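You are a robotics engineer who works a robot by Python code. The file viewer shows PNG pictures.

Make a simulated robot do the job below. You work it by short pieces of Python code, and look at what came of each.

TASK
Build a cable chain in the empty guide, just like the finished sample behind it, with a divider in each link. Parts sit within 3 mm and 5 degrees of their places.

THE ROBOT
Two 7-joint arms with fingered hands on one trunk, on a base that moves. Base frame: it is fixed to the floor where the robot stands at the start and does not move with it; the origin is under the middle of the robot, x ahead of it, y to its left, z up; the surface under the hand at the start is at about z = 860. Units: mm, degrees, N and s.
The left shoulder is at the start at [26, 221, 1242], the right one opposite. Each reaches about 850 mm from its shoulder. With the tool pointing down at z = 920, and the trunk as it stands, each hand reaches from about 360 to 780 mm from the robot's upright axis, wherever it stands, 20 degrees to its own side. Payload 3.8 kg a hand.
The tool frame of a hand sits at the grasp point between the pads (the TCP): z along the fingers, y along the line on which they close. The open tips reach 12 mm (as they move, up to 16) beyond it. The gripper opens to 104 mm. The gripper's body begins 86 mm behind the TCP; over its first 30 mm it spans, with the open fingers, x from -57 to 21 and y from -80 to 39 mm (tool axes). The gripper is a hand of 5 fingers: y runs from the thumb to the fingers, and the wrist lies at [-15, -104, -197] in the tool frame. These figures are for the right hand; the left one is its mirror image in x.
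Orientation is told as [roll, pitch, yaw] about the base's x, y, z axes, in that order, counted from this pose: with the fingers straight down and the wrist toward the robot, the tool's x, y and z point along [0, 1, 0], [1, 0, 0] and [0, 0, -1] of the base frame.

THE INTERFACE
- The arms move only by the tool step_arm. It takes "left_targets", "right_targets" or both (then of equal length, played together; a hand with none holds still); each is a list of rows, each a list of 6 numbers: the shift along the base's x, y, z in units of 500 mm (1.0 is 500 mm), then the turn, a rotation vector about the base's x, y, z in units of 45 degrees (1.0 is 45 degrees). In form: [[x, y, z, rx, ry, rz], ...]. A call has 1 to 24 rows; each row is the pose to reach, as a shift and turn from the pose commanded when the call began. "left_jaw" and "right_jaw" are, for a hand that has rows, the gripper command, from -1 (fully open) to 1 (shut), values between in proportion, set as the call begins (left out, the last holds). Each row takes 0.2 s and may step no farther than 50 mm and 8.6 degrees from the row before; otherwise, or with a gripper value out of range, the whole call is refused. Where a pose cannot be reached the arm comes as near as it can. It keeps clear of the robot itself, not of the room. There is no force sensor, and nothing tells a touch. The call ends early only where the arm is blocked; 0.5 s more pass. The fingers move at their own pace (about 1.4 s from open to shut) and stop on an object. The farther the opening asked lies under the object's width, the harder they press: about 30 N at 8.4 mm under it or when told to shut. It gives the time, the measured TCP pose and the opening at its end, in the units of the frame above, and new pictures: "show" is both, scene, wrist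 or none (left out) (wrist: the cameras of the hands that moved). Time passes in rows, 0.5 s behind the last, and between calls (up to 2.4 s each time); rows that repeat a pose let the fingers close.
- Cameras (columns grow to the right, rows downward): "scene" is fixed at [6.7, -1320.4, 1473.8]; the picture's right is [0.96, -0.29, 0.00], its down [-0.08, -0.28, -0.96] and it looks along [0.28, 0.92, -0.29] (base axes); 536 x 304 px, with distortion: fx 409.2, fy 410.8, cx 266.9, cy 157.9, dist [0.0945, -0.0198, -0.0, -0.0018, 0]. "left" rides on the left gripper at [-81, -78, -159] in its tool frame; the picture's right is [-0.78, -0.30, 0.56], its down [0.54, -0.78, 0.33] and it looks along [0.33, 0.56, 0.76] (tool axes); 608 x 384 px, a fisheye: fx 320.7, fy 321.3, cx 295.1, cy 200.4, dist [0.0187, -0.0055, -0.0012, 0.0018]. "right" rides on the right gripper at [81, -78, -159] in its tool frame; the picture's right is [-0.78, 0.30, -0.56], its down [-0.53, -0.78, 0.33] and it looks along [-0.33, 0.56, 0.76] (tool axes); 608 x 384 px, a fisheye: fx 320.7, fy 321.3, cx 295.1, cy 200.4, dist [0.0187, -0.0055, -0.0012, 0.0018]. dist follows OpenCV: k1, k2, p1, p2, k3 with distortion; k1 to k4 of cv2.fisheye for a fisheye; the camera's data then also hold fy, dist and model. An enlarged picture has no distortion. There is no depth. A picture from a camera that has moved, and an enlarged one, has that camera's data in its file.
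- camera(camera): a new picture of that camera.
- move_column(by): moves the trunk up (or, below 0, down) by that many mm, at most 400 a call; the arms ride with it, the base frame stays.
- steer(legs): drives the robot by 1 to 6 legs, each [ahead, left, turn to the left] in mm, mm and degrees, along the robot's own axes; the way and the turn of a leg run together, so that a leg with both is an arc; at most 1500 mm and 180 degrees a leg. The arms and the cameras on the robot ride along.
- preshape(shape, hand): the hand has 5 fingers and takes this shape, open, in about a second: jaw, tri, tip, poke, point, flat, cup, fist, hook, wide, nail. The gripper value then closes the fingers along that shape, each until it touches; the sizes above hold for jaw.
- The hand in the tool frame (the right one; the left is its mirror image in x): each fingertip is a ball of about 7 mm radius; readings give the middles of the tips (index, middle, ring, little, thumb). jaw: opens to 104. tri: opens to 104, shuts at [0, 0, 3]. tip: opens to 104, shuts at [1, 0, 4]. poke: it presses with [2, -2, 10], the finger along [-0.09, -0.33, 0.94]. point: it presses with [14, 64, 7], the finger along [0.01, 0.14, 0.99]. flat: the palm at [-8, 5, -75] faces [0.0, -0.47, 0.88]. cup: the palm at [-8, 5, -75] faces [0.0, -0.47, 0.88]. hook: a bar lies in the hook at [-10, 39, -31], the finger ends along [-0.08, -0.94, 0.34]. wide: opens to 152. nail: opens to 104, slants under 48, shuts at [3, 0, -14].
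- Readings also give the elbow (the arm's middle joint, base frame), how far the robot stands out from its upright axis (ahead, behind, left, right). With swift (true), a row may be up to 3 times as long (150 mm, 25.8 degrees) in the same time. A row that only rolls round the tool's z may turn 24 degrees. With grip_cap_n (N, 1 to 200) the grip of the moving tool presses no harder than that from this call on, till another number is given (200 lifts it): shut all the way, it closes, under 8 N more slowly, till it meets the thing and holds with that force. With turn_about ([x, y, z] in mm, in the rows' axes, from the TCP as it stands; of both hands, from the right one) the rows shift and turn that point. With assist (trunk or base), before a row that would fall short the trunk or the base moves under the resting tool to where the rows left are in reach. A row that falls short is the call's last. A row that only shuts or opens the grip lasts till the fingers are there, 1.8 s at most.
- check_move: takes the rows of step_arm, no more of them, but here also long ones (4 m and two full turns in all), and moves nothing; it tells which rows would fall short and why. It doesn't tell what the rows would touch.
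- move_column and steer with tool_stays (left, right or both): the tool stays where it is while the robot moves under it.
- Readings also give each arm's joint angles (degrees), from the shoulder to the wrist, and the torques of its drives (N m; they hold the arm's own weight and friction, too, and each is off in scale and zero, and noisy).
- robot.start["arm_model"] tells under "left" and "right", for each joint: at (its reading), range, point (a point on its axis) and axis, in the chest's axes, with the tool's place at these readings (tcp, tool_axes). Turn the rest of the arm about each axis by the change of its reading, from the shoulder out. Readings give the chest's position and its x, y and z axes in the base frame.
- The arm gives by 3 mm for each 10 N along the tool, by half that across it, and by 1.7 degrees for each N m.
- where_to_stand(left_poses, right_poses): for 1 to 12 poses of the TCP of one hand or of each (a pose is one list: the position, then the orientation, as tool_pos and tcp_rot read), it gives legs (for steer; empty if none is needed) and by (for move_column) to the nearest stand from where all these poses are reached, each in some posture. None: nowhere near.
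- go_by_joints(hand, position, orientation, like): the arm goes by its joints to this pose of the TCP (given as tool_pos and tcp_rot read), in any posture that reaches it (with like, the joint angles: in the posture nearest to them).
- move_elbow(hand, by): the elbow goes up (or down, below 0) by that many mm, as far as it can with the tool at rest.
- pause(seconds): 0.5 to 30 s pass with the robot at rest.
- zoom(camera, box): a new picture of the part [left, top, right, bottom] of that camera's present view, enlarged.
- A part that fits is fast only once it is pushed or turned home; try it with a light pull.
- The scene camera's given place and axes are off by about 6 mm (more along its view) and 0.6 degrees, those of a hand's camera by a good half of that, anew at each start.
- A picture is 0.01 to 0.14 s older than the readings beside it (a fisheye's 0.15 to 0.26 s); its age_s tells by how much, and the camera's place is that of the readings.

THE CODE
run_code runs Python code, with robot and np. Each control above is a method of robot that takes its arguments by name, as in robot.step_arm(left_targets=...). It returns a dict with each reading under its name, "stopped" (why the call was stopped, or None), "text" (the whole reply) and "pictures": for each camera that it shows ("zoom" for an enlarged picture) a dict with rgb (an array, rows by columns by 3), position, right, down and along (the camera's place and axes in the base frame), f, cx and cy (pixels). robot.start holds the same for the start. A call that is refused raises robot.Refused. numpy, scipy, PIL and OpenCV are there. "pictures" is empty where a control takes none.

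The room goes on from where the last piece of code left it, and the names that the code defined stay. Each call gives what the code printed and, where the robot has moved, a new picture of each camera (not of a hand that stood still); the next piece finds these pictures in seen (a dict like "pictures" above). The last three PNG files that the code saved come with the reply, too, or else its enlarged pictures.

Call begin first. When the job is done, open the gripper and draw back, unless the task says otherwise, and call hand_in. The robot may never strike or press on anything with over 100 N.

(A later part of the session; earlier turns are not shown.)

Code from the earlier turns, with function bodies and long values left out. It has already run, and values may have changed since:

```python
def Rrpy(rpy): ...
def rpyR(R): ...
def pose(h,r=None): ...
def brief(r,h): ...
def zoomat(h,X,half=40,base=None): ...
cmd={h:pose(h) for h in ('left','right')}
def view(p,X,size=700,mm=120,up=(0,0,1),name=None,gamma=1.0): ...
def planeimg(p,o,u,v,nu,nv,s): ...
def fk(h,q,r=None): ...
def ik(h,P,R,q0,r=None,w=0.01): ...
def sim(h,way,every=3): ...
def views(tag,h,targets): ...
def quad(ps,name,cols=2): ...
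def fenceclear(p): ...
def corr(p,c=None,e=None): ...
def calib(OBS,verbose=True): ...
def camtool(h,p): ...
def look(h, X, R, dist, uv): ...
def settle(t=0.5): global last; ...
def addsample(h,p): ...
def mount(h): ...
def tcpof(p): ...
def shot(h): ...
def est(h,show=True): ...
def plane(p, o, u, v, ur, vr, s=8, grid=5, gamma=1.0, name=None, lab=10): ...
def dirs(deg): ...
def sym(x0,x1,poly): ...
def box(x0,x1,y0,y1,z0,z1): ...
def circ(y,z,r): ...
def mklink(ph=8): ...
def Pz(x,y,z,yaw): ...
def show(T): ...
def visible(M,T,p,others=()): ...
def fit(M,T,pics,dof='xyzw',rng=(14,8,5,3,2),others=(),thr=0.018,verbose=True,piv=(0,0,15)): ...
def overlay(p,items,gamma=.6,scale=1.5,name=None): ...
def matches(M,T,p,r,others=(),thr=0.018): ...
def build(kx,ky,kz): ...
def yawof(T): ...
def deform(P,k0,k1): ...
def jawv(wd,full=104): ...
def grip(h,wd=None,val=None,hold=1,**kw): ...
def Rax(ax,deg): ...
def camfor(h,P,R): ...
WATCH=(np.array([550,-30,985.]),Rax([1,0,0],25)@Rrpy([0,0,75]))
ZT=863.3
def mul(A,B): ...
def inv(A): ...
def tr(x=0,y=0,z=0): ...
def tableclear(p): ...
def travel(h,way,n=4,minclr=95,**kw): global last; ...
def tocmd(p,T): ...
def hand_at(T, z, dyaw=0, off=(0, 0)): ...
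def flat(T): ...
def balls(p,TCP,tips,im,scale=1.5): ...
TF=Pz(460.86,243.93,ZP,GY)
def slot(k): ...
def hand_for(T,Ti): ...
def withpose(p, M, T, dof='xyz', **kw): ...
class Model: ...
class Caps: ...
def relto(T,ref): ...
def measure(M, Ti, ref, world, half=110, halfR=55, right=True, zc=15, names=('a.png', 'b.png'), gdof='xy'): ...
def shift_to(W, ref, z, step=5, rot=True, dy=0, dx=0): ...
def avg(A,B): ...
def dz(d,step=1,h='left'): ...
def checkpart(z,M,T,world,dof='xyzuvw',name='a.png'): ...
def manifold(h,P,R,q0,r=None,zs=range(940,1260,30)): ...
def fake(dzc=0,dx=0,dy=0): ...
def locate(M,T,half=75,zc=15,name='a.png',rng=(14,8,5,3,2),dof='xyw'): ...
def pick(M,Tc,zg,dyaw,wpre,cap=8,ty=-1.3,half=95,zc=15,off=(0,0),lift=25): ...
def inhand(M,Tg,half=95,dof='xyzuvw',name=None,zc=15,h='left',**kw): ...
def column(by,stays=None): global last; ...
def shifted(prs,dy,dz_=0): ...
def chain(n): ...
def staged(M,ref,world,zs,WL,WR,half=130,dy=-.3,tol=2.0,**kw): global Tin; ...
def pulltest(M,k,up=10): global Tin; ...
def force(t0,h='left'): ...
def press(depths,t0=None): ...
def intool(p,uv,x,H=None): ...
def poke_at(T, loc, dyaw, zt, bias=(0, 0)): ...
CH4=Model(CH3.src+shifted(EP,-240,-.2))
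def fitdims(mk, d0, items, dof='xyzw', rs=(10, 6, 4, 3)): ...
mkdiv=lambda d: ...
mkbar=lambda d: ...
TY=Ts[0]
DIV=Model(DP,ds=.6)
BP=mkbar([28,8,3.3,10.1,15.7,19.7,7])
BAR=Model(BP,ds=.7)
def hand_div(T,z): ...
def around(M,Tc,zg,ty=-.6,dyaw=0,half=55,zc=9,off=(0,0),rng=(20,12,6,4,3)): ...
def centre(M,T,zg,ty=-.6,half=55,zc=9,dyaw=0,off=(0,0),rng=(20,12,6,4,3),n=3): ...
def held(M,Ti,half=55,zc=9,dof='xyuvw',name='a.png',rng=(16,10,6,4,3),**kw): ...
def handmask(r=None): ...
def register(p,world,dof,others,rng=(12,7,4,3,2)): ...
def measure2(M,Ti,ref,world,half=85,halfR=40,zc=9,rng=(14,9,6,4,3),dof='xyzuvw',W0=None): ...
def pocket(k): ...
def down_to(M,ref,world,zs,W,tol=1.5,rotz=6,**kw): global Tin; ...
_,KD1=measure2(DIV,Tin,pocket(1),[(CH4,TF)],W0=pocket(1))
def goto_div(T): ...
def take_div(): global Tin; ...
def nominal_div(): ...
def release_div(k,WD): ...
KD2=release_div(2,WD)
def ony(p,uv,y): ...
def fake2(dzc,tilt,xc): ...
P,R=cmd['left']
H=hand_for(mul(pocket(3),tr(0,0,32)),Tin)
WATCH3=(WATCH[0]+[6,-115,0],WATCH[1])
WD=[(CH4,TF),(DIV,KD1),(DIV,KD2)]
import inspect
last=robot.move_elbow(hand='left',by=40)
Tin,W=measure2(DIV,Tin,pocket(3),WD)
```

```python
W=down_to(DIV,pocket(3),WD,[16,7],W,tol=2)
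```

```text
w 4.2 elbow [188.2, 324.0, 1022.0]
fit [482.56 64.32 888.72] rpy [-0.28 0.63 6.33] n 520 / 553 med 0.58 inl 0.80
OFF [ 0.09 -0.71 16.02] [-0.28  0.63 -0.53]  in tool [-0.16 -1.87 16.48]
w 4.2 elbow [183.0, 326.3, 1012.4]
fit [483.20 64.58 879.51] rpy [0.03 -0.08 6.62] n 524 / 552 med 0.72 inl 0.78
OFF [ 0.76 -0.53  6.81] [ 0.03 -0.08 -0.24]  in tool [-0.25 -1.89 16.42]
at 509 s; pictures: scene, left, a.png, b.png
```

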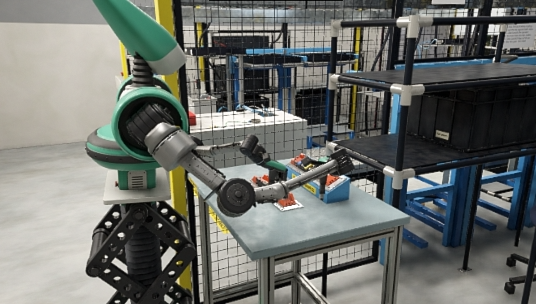

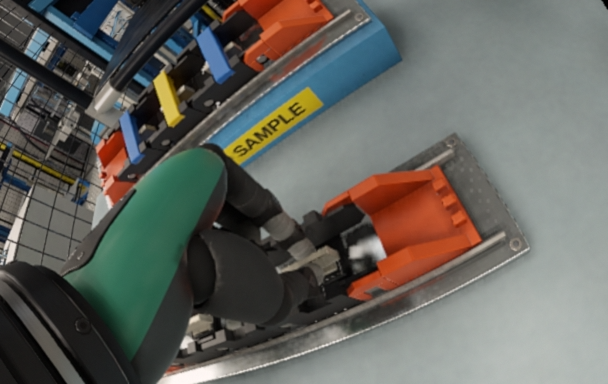

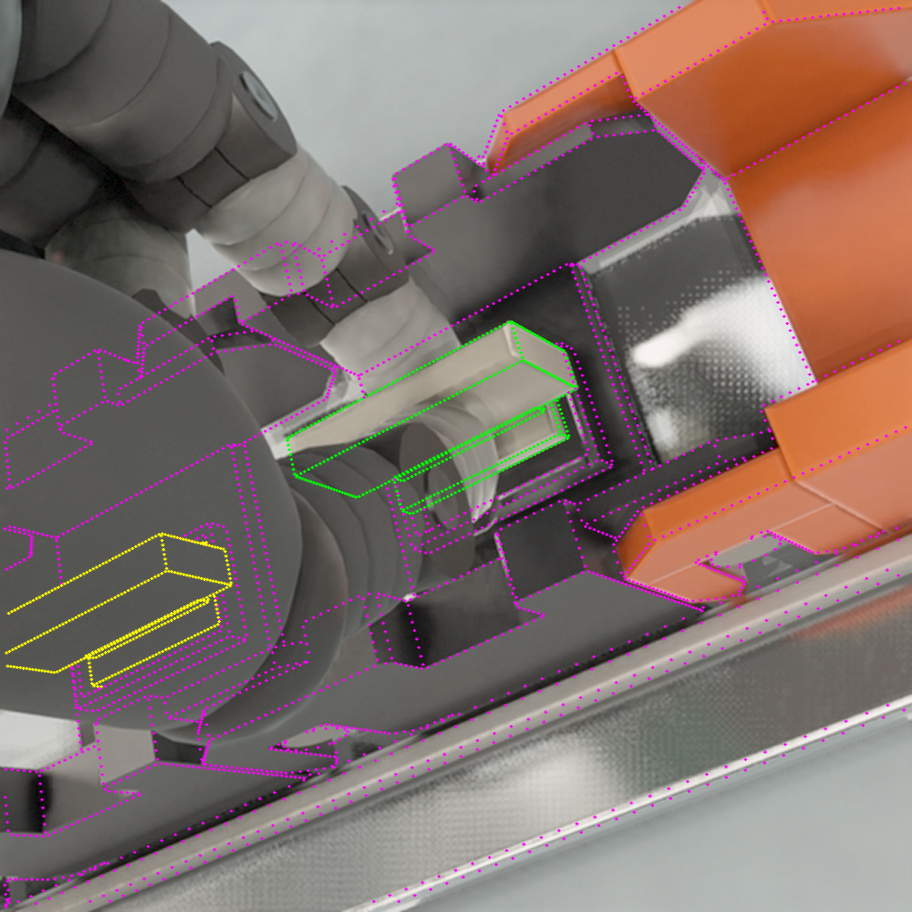

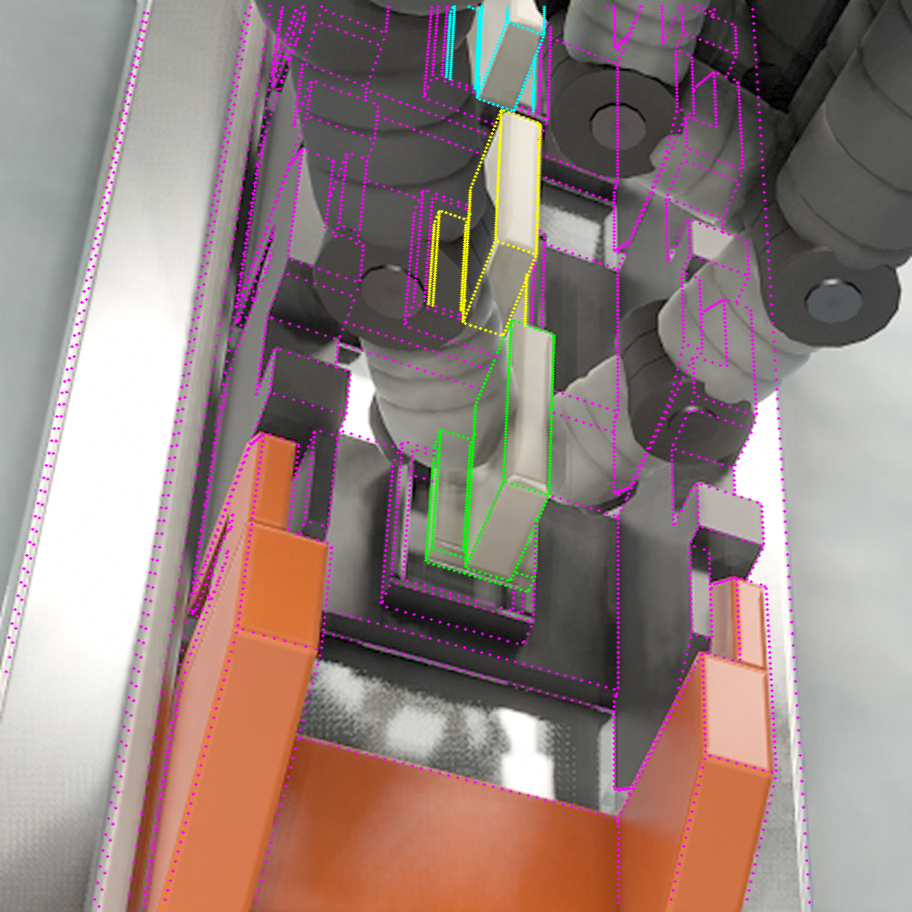

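```python
W=down_to(DIV,pocket(3),WD,[3.2,0.6],W,tol=1.3,rotz=20)
```

```text
w 4.2 elbow [180.8, 328.1, 1016.2]
fit [482.83 64.53 876.39] rpy [-1.59 -0.04 6.26] n 512 / 546 med 0.55 inl 0.81
OFF [ 0.38 -0.54  3.69] [-1.59 -0.03 -0.6 ]  in tool [-1.04 -2.32 15.53]
w 4.2 elbow [178.6, 326.7, 1009.2]
fit [482.43 65.32 873.12] rpy [0.67 -0.67 6.78] n 456 / 486 med 0.61 inl 0.77
OFF [0.08 0.29 0.42] [ 0.67 -0.67 -0.08]  in tool [-0.22 -1.82 16.13]
at 513 s; pictures: scene, left, a.png, b.png
```

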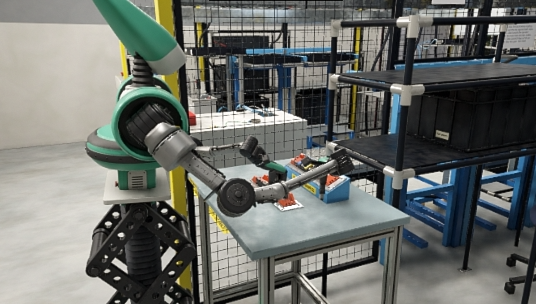

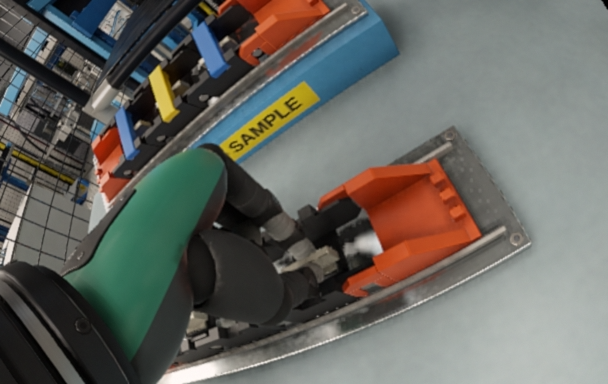

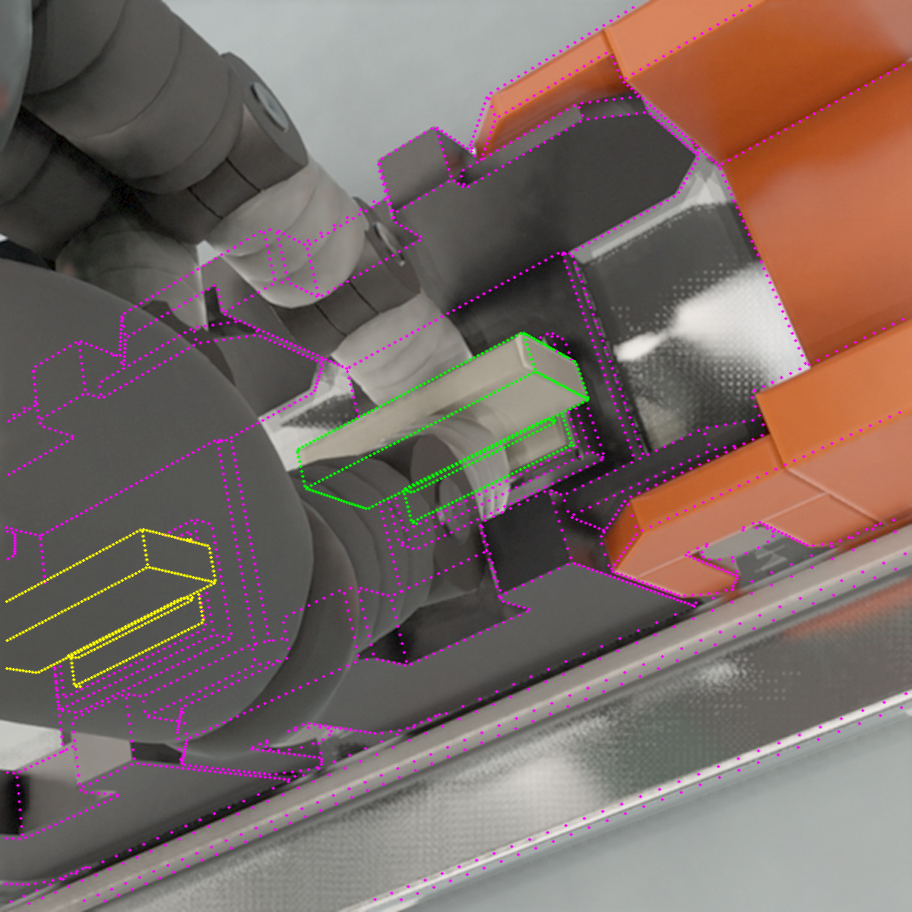

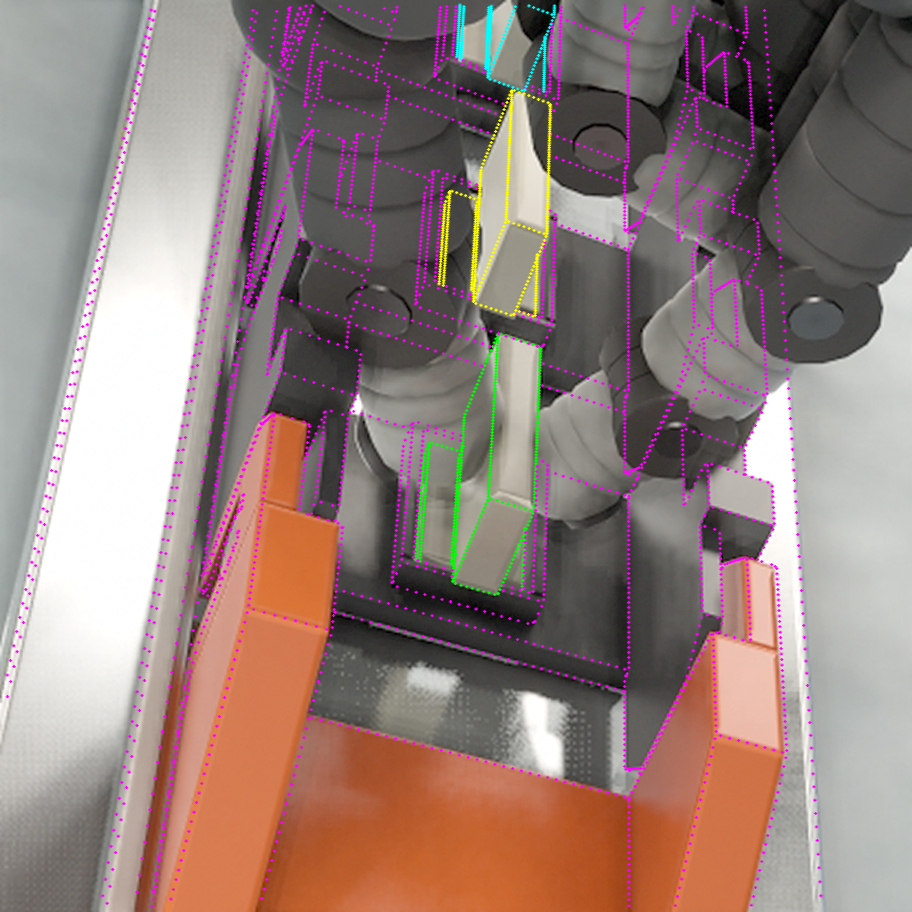

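```python
KD3=release_div(3,WD)
print(BP)
```

```text
w 7.1 [[-1.2, 8.2, 4.2], [7.2, -4.0, -52.7], [25.0, -5.9, -60.2], [36.0, -6.9, -65.7], [0.2, -9.7, 2.3]]
[-0.8, 12.3, 5.6] [0.2, -13.2, 3.2]
w 22.9 [[0.5, 16.9, 3.6], [9.0, -4.1, -46.4], [25.2, -6.9, -56.0], [36.4, -8.0, -62.2], [0.3, -19.3, 3.5]]
fit [481.93 64.55 873.50] rpy [-0.27 -0.84 6.10] n 705 / 712 med 0.66 inl 0.92
OFF [-0.51 -0.42  0.8 ] [-0.27 -0.84 -0.76]  in tool [-0.92 -4.48 62.39]
[(-28, 28, [(-8, 3.3), (8, 3.3), (8, 10.1), (-8, 10.1)]), (15.7, 19.7, [(-7, 0), (7, 0), (7, 3.3), (-7, 3.3)]), (-19.7, -15.7, [(-7, 0), (7, 0), (7, 3.3), (-7, 3.3)])]
at 520 s; pictures: scene, left, a.png, b.png
```

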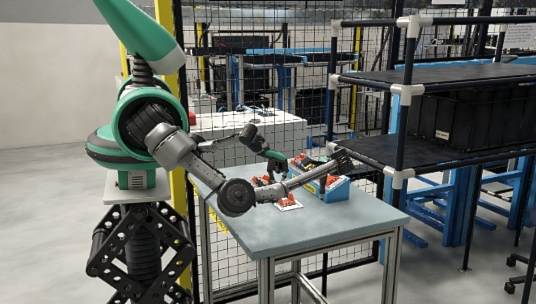

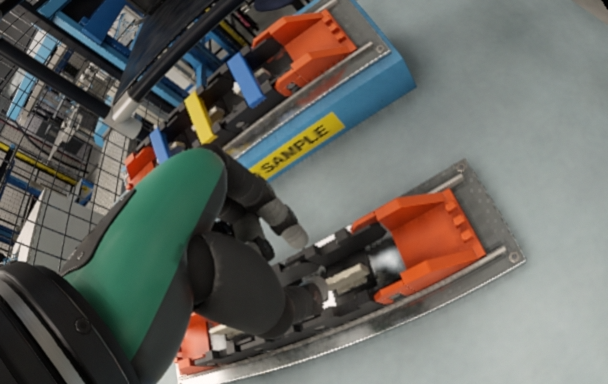

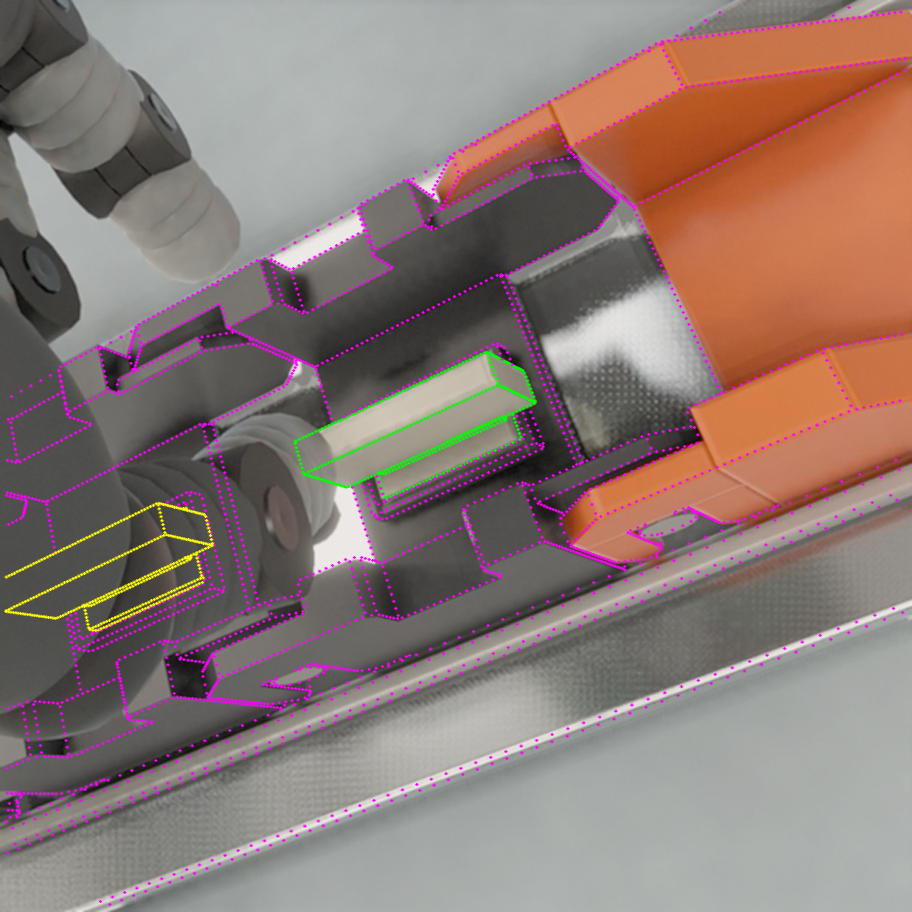

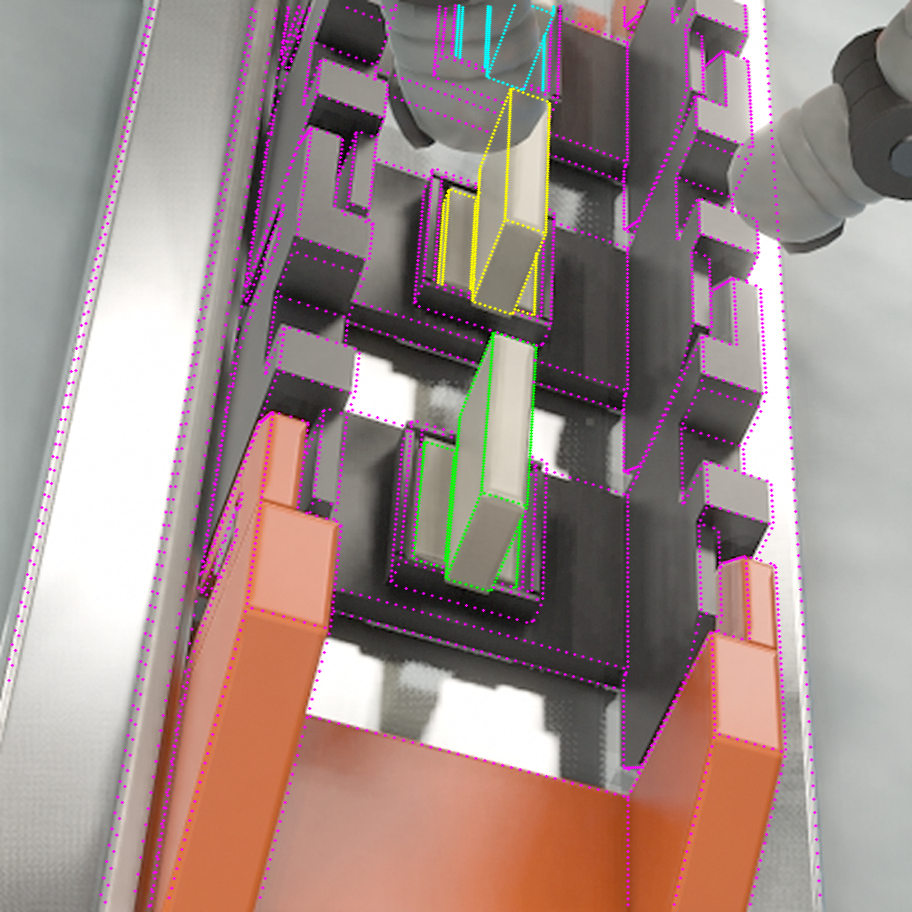

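```python
for k,K in ((1,KD1),(2,KD2),(3,KD3)): print(k,*relto(K,pocket(k)))
WB=[(CH4,TF),(DIV,KD1),(DIV,KD2),(DIV,KD3)]
from PIL import Image
r=robot.zoom(camera='left',box=[120,10,330,190]); Image.fromarray(r['pictures']['zoom']['rgb']).save('a.png')
r=robot.zoom(camera='left',box=[190,35,300,145]); Image.fromarray(r['pictures']['zoom']['rgb']).save('b.png')
r=robot.camera(camera='right'); Image.fromarray(r['pictures']['right']['rgb']).save('c.png')
print(show(TY)); print(cmd['left'][0],rpyR(cmd['left'][1]))
```

```text
1 [0.46 0.36 0.24] [ 0.96 -0.65  0.6 ]
2 [ 0.26 -0.38  0.83] [-0.21 -0.58  0.08]
3 [-0.51 -0.42  0.8 ] [-0.27 -0.84 -0.76]
[369.85 206.64 863.30] rpy [0.00 0.00 -65.34]
[481.68  66.83 932.46] [-0.35 -3.22  9.38]
at 520 s; pictures: a.png, b.png, c.png
```

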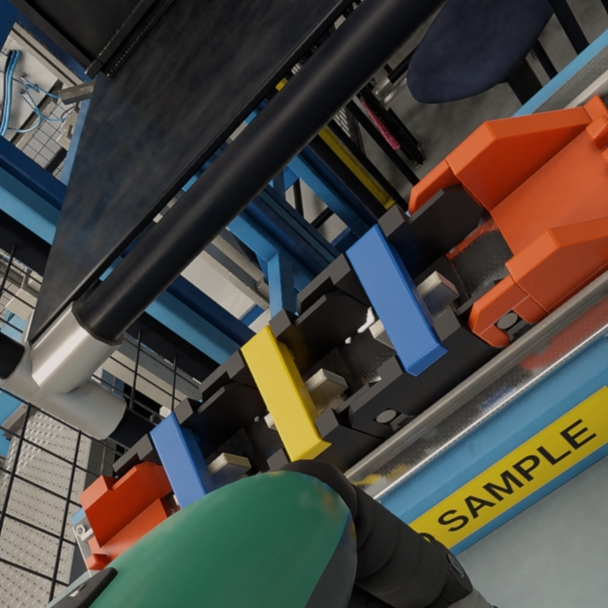

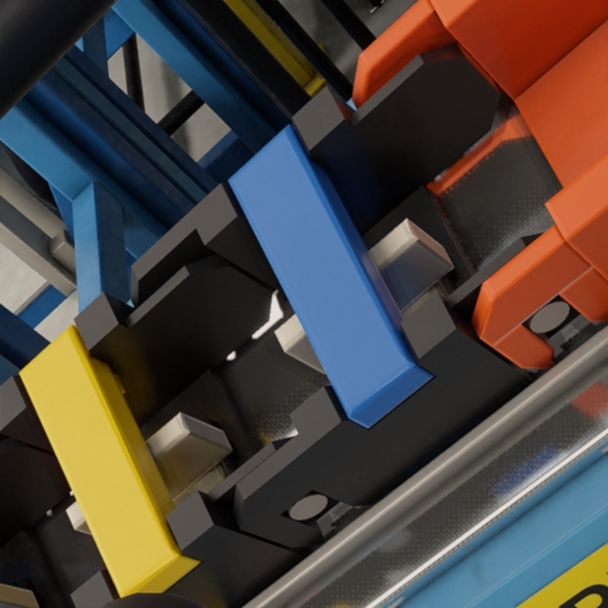

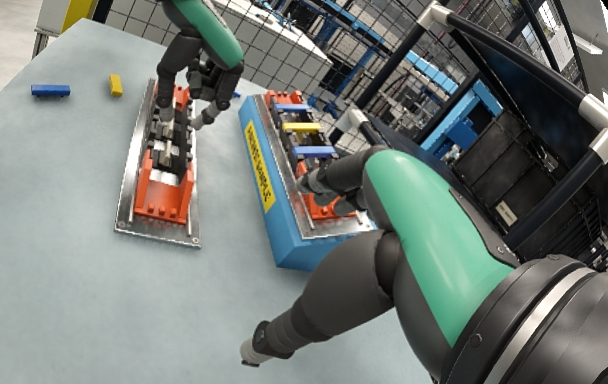

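```python
TA=(np.array([573.5,386,ZT]),Rrpy([0,0,-10]))
P0=cmd['left'][0]
way=[(np.array([P0[0],P0[1],965]),[0,0,7]),(np.array([490,330,965.]),[0,0,0]),(np.array([540,390,960.]),[0,0,-10]),hand_at(TA,70)]
sim('left',way,2)
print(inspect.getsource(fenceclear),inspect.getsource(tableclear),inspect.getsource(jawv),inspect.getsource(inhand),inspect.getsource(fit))
```

```text
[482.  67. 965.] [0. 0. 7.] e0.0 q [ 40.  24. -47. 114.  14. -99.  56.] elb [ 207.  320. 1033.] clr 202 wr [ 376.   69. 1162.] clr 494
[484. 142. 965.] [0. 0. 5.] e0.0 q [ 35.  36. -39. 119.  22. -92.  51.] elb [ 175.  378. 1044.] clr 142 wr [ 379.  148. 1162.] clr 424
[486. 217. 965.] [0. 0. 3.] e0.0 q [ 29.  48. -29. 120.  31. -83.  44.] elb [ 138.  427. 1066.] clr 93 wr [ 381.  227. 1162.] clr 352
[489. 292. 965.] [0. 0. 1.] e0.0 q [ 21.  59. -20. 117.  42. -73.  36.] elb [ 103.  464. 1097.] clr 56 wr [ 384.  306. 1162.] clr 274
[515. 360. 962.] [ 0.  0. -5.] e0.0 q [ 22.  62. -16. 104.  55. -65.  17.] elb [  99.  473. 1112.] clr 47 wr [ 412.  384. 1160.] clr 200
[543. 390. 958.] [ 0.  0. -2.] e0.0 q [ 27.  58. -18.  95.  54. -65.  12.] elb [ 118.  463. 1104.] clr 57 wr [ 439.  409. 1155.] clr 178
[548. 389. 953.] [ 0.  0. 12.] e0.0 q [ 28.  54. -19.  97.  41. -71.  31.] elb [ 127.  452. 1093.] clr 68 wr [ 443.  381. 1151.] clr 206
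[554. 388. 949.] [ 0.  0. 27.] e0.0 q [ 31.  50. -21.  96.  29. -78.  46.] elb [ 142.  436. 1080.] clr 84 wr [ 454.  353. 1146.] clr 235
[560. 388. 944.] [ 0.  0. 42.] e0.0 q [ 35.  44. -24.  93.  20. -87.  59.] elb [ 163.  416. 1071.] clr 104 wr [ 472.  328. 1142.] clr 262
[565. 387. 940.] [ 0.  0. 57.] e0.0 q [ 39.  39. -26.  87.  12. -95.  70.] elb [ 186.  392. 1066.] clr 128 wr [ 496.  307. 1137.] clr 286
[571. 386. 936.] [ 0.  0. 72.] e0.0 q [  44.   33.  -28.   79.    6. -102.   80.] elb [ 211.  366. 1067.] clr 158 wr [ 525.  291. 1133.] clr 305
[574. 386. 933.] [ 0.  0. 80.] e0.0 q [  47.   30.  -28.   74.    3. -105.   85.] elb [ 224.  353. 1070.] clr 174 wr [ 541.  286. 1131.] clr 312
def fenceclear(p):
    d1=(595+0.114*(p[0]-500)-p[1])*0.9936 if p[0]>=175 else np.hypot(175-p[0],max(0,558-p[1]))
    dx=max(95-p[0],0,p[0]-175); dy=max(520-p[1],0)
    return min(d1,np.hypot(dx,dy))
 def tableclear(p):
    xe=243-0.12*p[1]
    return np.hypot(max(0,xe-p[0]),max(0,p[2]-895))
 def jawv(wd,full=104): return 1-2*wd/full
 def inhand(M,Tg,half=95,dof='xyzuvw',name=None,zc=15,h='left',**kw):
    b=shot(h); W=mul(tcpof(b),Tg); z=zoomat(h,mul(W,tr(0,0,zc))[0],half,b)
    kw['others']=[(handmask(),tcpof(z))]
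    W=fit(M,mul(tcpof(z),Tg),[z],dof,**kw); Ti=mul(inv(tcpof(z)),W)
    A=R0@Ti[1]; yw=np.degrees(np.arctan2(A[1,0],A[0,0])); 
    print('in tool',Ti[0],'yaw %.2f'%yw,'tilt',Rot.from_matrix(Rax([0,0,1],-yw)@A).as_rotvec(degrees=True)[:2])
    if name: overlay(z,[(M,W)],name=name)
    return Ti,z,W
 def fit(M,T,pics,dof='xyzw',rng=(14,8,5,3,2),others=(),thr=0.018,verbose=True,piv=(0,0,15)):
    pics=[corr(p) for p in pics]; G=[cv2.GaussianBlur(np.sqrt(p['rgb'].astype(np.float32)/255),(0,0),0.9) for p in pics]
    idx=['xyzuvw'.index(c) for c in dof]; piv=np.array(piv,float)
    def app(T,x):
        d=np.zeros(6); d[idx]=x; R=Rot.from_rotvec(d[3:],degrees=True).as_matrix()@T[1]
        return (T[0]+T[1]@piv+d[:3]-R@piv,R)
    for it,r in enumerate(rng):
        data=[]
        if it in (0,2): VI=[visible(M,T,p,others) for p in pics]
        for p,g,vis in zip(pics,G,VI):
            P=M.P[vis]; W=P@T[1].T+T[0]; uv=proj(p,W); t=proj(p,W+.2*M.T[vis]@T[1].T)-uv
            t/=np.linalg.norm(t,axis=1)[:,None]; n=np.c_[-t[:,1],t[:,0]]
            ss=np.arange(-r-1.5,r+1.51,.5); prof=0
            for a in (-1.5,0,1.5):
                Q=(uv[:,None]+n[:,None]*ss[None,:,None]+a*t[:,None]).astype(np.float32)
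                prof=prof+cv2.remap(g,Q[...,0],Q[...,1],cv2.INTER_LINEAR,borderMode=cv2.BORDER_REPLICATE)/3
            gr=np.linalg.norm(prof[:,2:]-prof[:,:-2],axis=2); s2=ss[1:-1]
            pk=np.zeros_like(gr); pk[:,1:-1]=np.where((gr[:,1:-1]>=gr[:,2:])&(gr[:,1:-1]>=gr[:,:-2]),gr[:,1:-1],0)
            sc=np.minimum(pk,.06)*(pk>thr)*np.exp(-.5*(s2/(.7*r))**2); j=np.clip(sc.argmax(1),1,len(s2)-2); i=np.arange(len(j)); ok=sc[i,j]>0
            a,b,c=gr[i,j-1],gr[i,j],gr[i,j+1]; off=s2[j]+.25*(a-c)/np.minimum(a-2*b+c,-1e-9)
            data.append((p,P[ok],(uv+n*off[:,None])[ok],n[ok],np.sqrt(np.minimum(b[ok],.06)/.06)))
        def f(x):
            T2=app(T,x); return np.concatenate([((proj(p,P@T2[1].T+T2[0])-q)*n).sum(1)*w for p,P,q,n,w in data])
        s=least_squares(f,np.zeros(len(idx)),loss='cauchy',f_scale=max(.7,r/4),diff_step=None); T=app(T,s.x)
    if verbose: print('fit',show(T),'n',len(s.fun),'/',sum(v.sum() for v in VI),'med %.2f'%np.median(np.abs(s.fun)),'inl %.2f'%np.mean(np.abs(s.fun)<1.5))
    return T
at 520 s; pictures: none, as the robot has not moved
```

```python
TA=(np.array([573.5,386,ZT]),Rax([0,0,1],-10)); print(show(TA),yawof(TA))
way=[(np.array([P0[0],P0[1],965]),[0,0,7]),(np.array([490,330,965.]),[0,0,0]),(np.array([540,390,960.]),[0,0,-10]),hand_at(TA,75)]
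travel('left',way,n=3,minclr=100)
grip('left',70,grip_cap_n=200)
T1,Tc,z=locate(BAR,TA,half=70,zc=6,rng=(30,18,10,5,3),name='b.png')
```

```text
[573.50 386.00 863.30] rpy [0.00 0.00 -10.00] -9.999999999999998
  elbow moved [175.6, 376.7, 1045.6] [163.0, 349.4, 1015.8]
  elbow moved [115.1, 414.9, 1044.1] [113.1, 381.4, 1012.4]
left t=526.7 pos [572.1, 385.3, 939.8] rot [-0.1, 0.3, -9.6] w 22.9 q [30.0, 39.3, -5.7, 84.5, 45.5, -72.6, -8.5] stopped None
   err [-1.4 -0.7  1.5] [-0.05  0.31  0.4 ] elbow [156.2, 405.2, 1051.3] clr 115 161
w 67.8 [[0.4, 41.9, 4.1], [9.0, -4.1, -46.4], [25.2, -6.9, -56.0], [36.4, -8.0, -62.2], [-0.5, -43.2, 3.5]]
fit [568.77 390.14 863.30] rpy [0.00 0.00 -11.53] n 348 / 348 med 0.33 inl 0.93
cmd frame [570.78 390.14 861.09] rpy [0.00 0.00 -11.90]
at 529 s; pictures: scene, left, b.png
```

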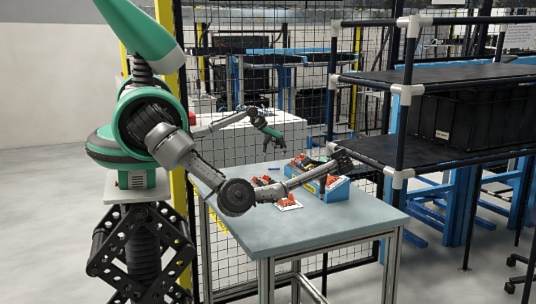

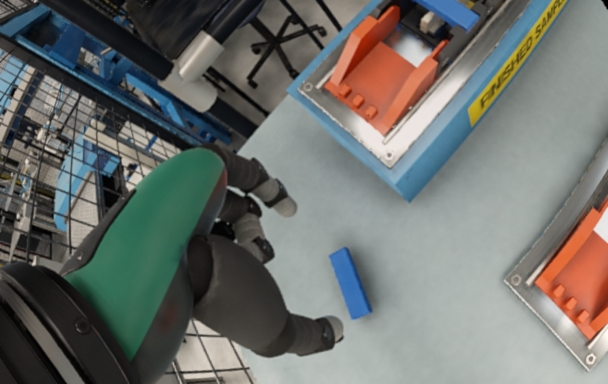

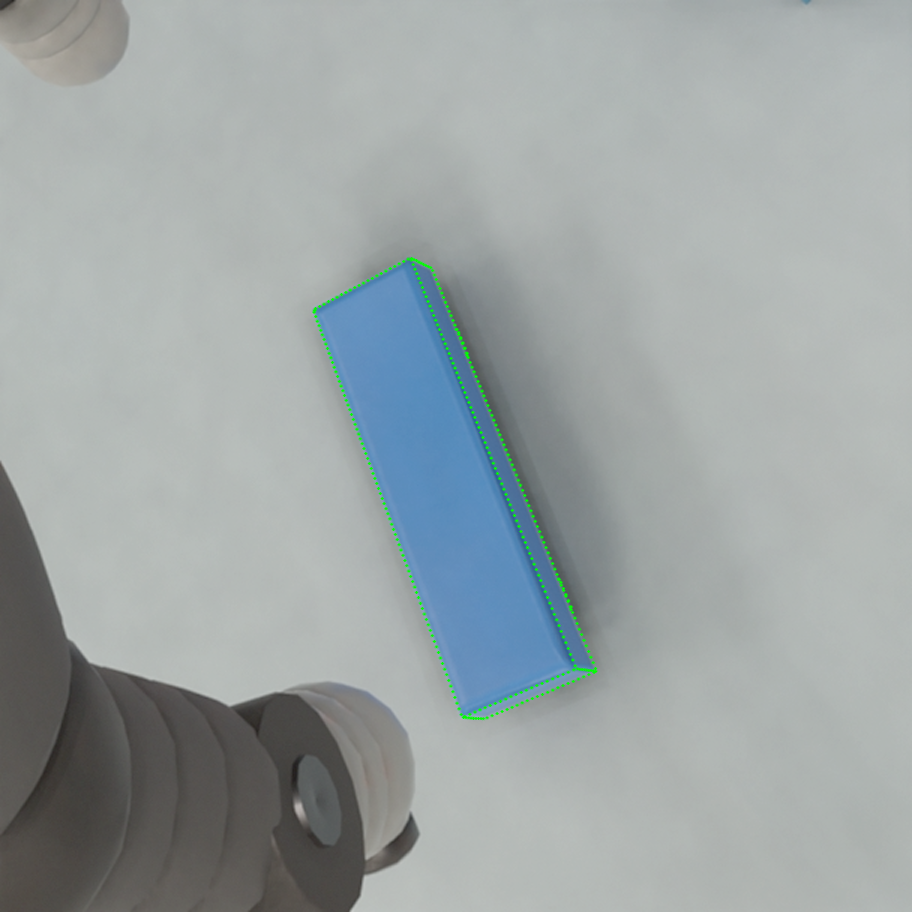

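```python
TA=avg(T1,(Tc[0]*[1,1,0]+[0,0,ZT],Tc[1])); TA=(TA[0],T1[1])
H=hand_at(TA,30); travel('left',[H],step=15,n=3,minclr=100)
T1,Tc,z=locate(BAR,TA,half=75,zc=6,rng=(20,12,6,4,3),name='b.png')
print(pose('left')[0],tcpof(z)[0],cmd['left'][0])
Tin=centre(BAR,T1,30,ty=-.6,half=75,zc=6,n=2)
```

```text
left t=530.8 pos [568.0, 389.0, 893.5] rot [-0.3, 0.2, -11.2] w 67.8 q [26.7, 38.3, -5.8, 80.8, 46.5, -67.0, -13.1] stopped None
   err [-1.77 -1.14  0.2 ] [-0.25  0.26  0.33] elbow [146.4, 401.9, 1040.5] clr 118 153
fit [568.94 390.24 863.30] rpy [0.00 0.00 -11.47] n 347 / 348 med 0.38 inl 0.89
cmd frame [571.08 390.39 861.86] rpy [0.00 0.00 -11.74]
[568.  389.  893.5] [567.77 390.02 894.74] [569.77 390.14 893.3 ]
fit [568.57 390.03 863.92] rpy [0.00 0.00 -11.49] n 348 / 348 med 0.59 inl 0.86
in tool [ 0.22  0.91 30.82] corr [0.16 1.39 0.82]
fit [569.81 390.08 863.62] rpy [0.00 0.00 -11.50] n 347 / 348 med 0.96 inl 0.69
in tool [-0.38 -1.17 29.13] corr [-0.5  -0.74 -0.87]
at 532 s; pictures: scene, left, b.png, a.png
```

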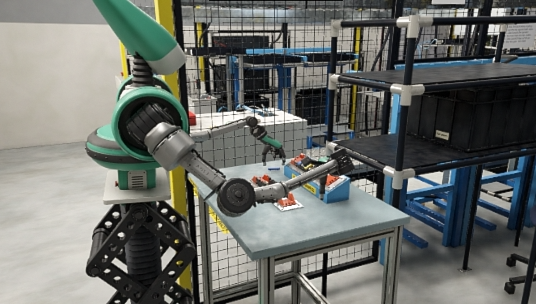

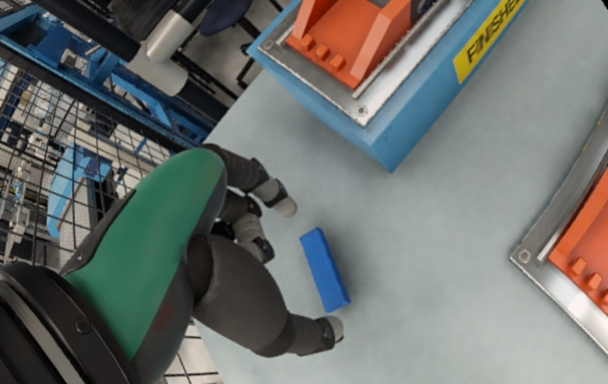

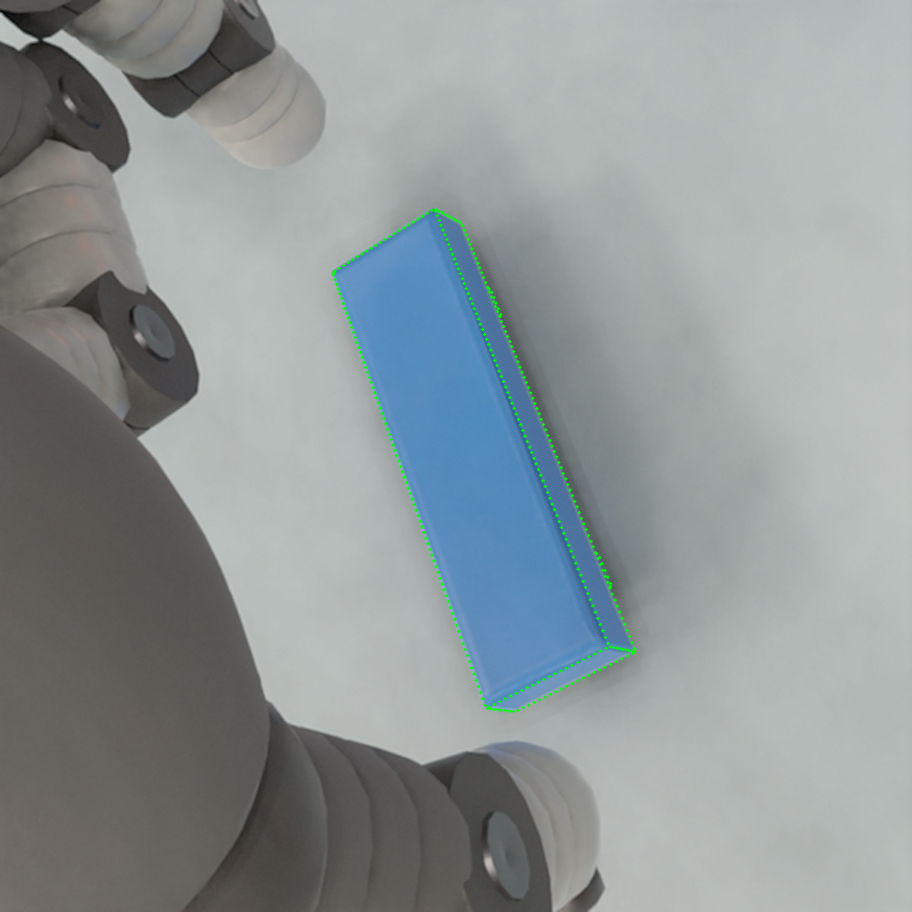

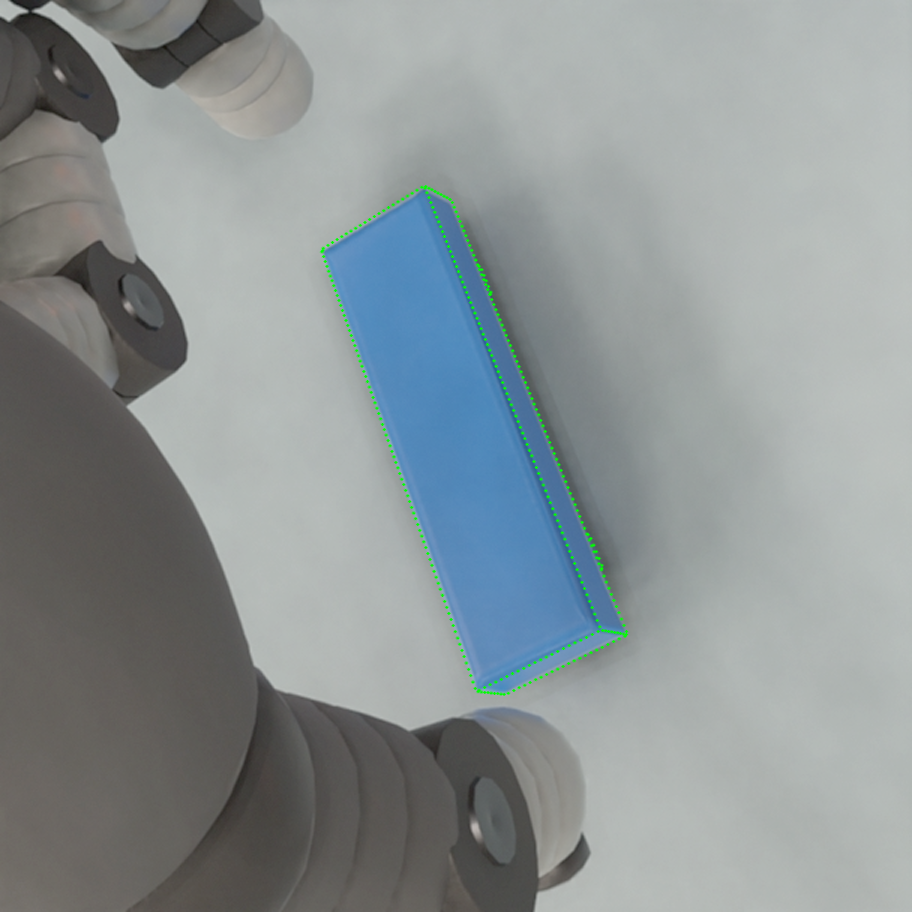

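```python
Tf,z,W_=held(BAR,Tin,half=75,zc=6,dof='xyzw',name='b.png')
dz(-15,step=5)
Tf,z,W_=held(BAR,(Tf[0]-[0,0,15],Tf[1]),half=75,zc=6,dof='xyzw',name='a.png')
print(pose('left')[0],tcpof(z)[0],cmd['left'][0],last['left_fingertips'])
```

```text
fit [570.70 390.91 861.09] rpy [0.00 0.00 -11.41] n 348 / 348 med 0.31 inl 0.93
in tool [ 0.61 -0.43 31.65] yaw -0.22 tilt [ 0.21 -0.34]
fit [570.25 390.03 860.47] rpy [-0.03 0.03 -11.58] n 346 / 351 med 0.28 inl 0.90
in tool [ 0.49 -1.13 16.69] yaw -0.24 tilt [ 0.21 -0.34]
[570.6 389.7 878.8] [571.38 389.38 877.16] [571.16 390.02 877.65] [[0.4, 41.9, 4.1], [9.0, -4.1, -46.4], [25.2, -6.9, -56.0], [36.4, -8.0, -62.2], [-0.5, -43.2, 3.5]]
at 533 s; pictures: scene, left, b.png, a.png
```

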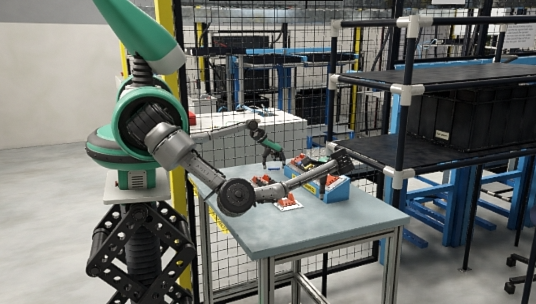

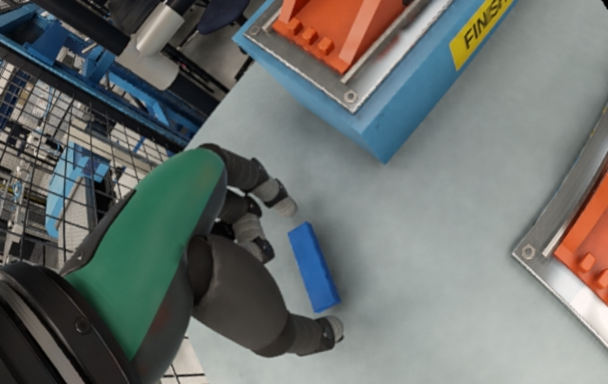

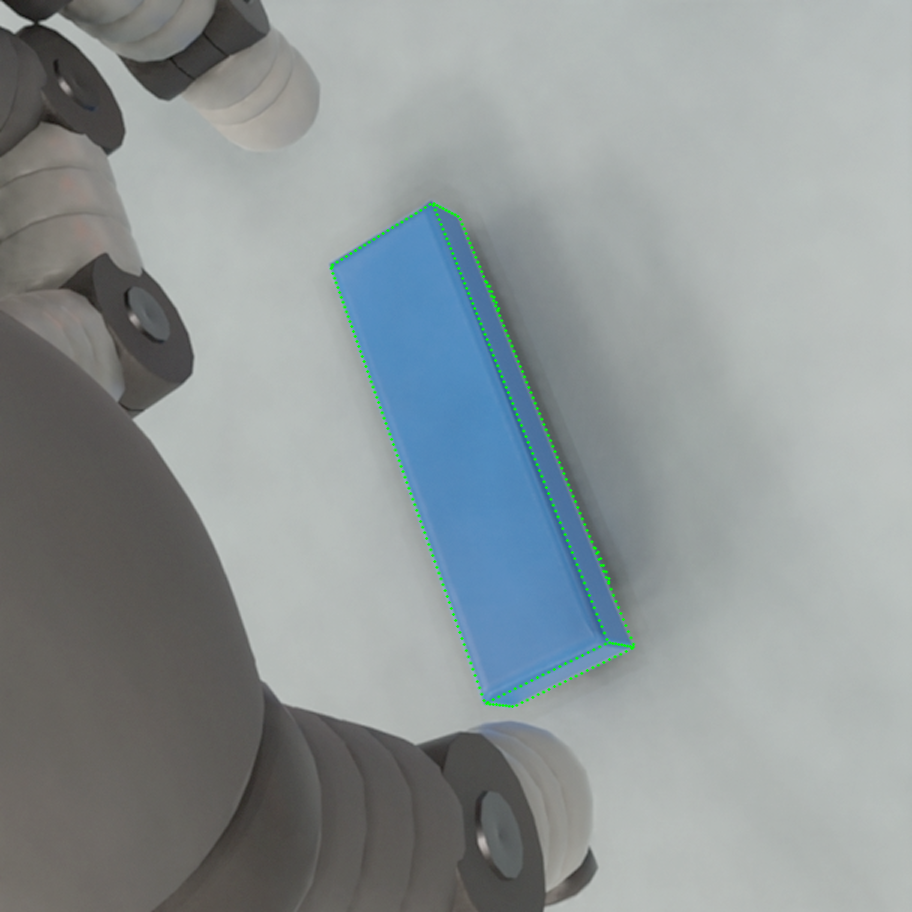

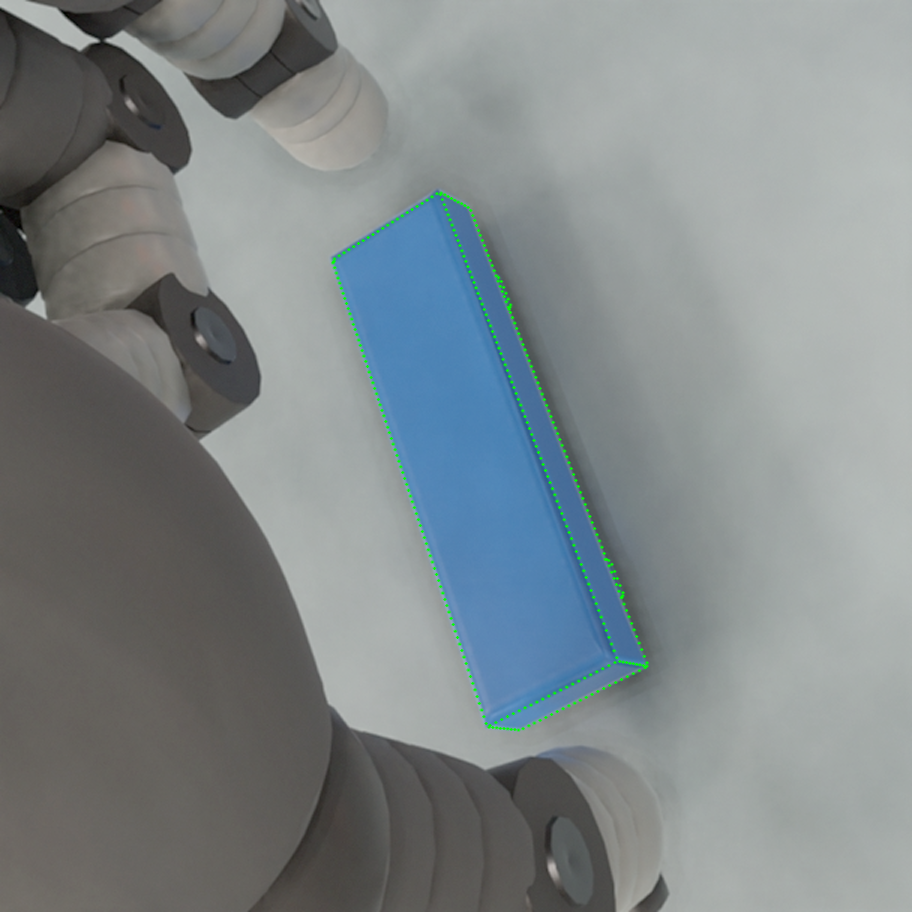

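```python
tot=press([2.5,1.2,1.0])
Tf,z,W_=held(BAR,(Tf[0]-[0,0,4.7],Tf[1]),half=75,zc=6,dof='xyzw',name='a.png')
print(pose('left')[0],tcpof(z)[0],cmd['left'][0],last['left_fingertips'])
```

```text
down 2.5 F [-0.2  0.1  0.4] z 876.6 [0.4, 41.9, 4.1] [-0.5, -43.2, 3.5]
down 3.7 F [-0.4  0.3  0.6] z 873.7 [0.4, 41.9, 4.1] [-0.5, -43.2, 3.5]
down 4.7 F [-0.3  0.   0.5] z 873.3 [0.4, 41.9, 4.1] [-0.5, -43.2, 3.5]
fit [570.12 390.18 862.02] rpy [0.01 -0.13 -11.48] n 347 / 352 med 0.25 inl 0.90
in tool [ 0.96 -0.95 12.01] yaw -0.24 tilt [ 0.21 -0.34]
[570.5 389.6 873.3] [570.92 389.08 874.03] [571.16 390.02 872.95] [[0.4, 41.9, 4.1], [9.0, -4.1, -46.4], [25.2, -6.9, -56.0], [36.4, -8.0, -62.2], [-0.5, -43.2, 3.5]]
at 537 s; pictures: scene, left, a.png
```

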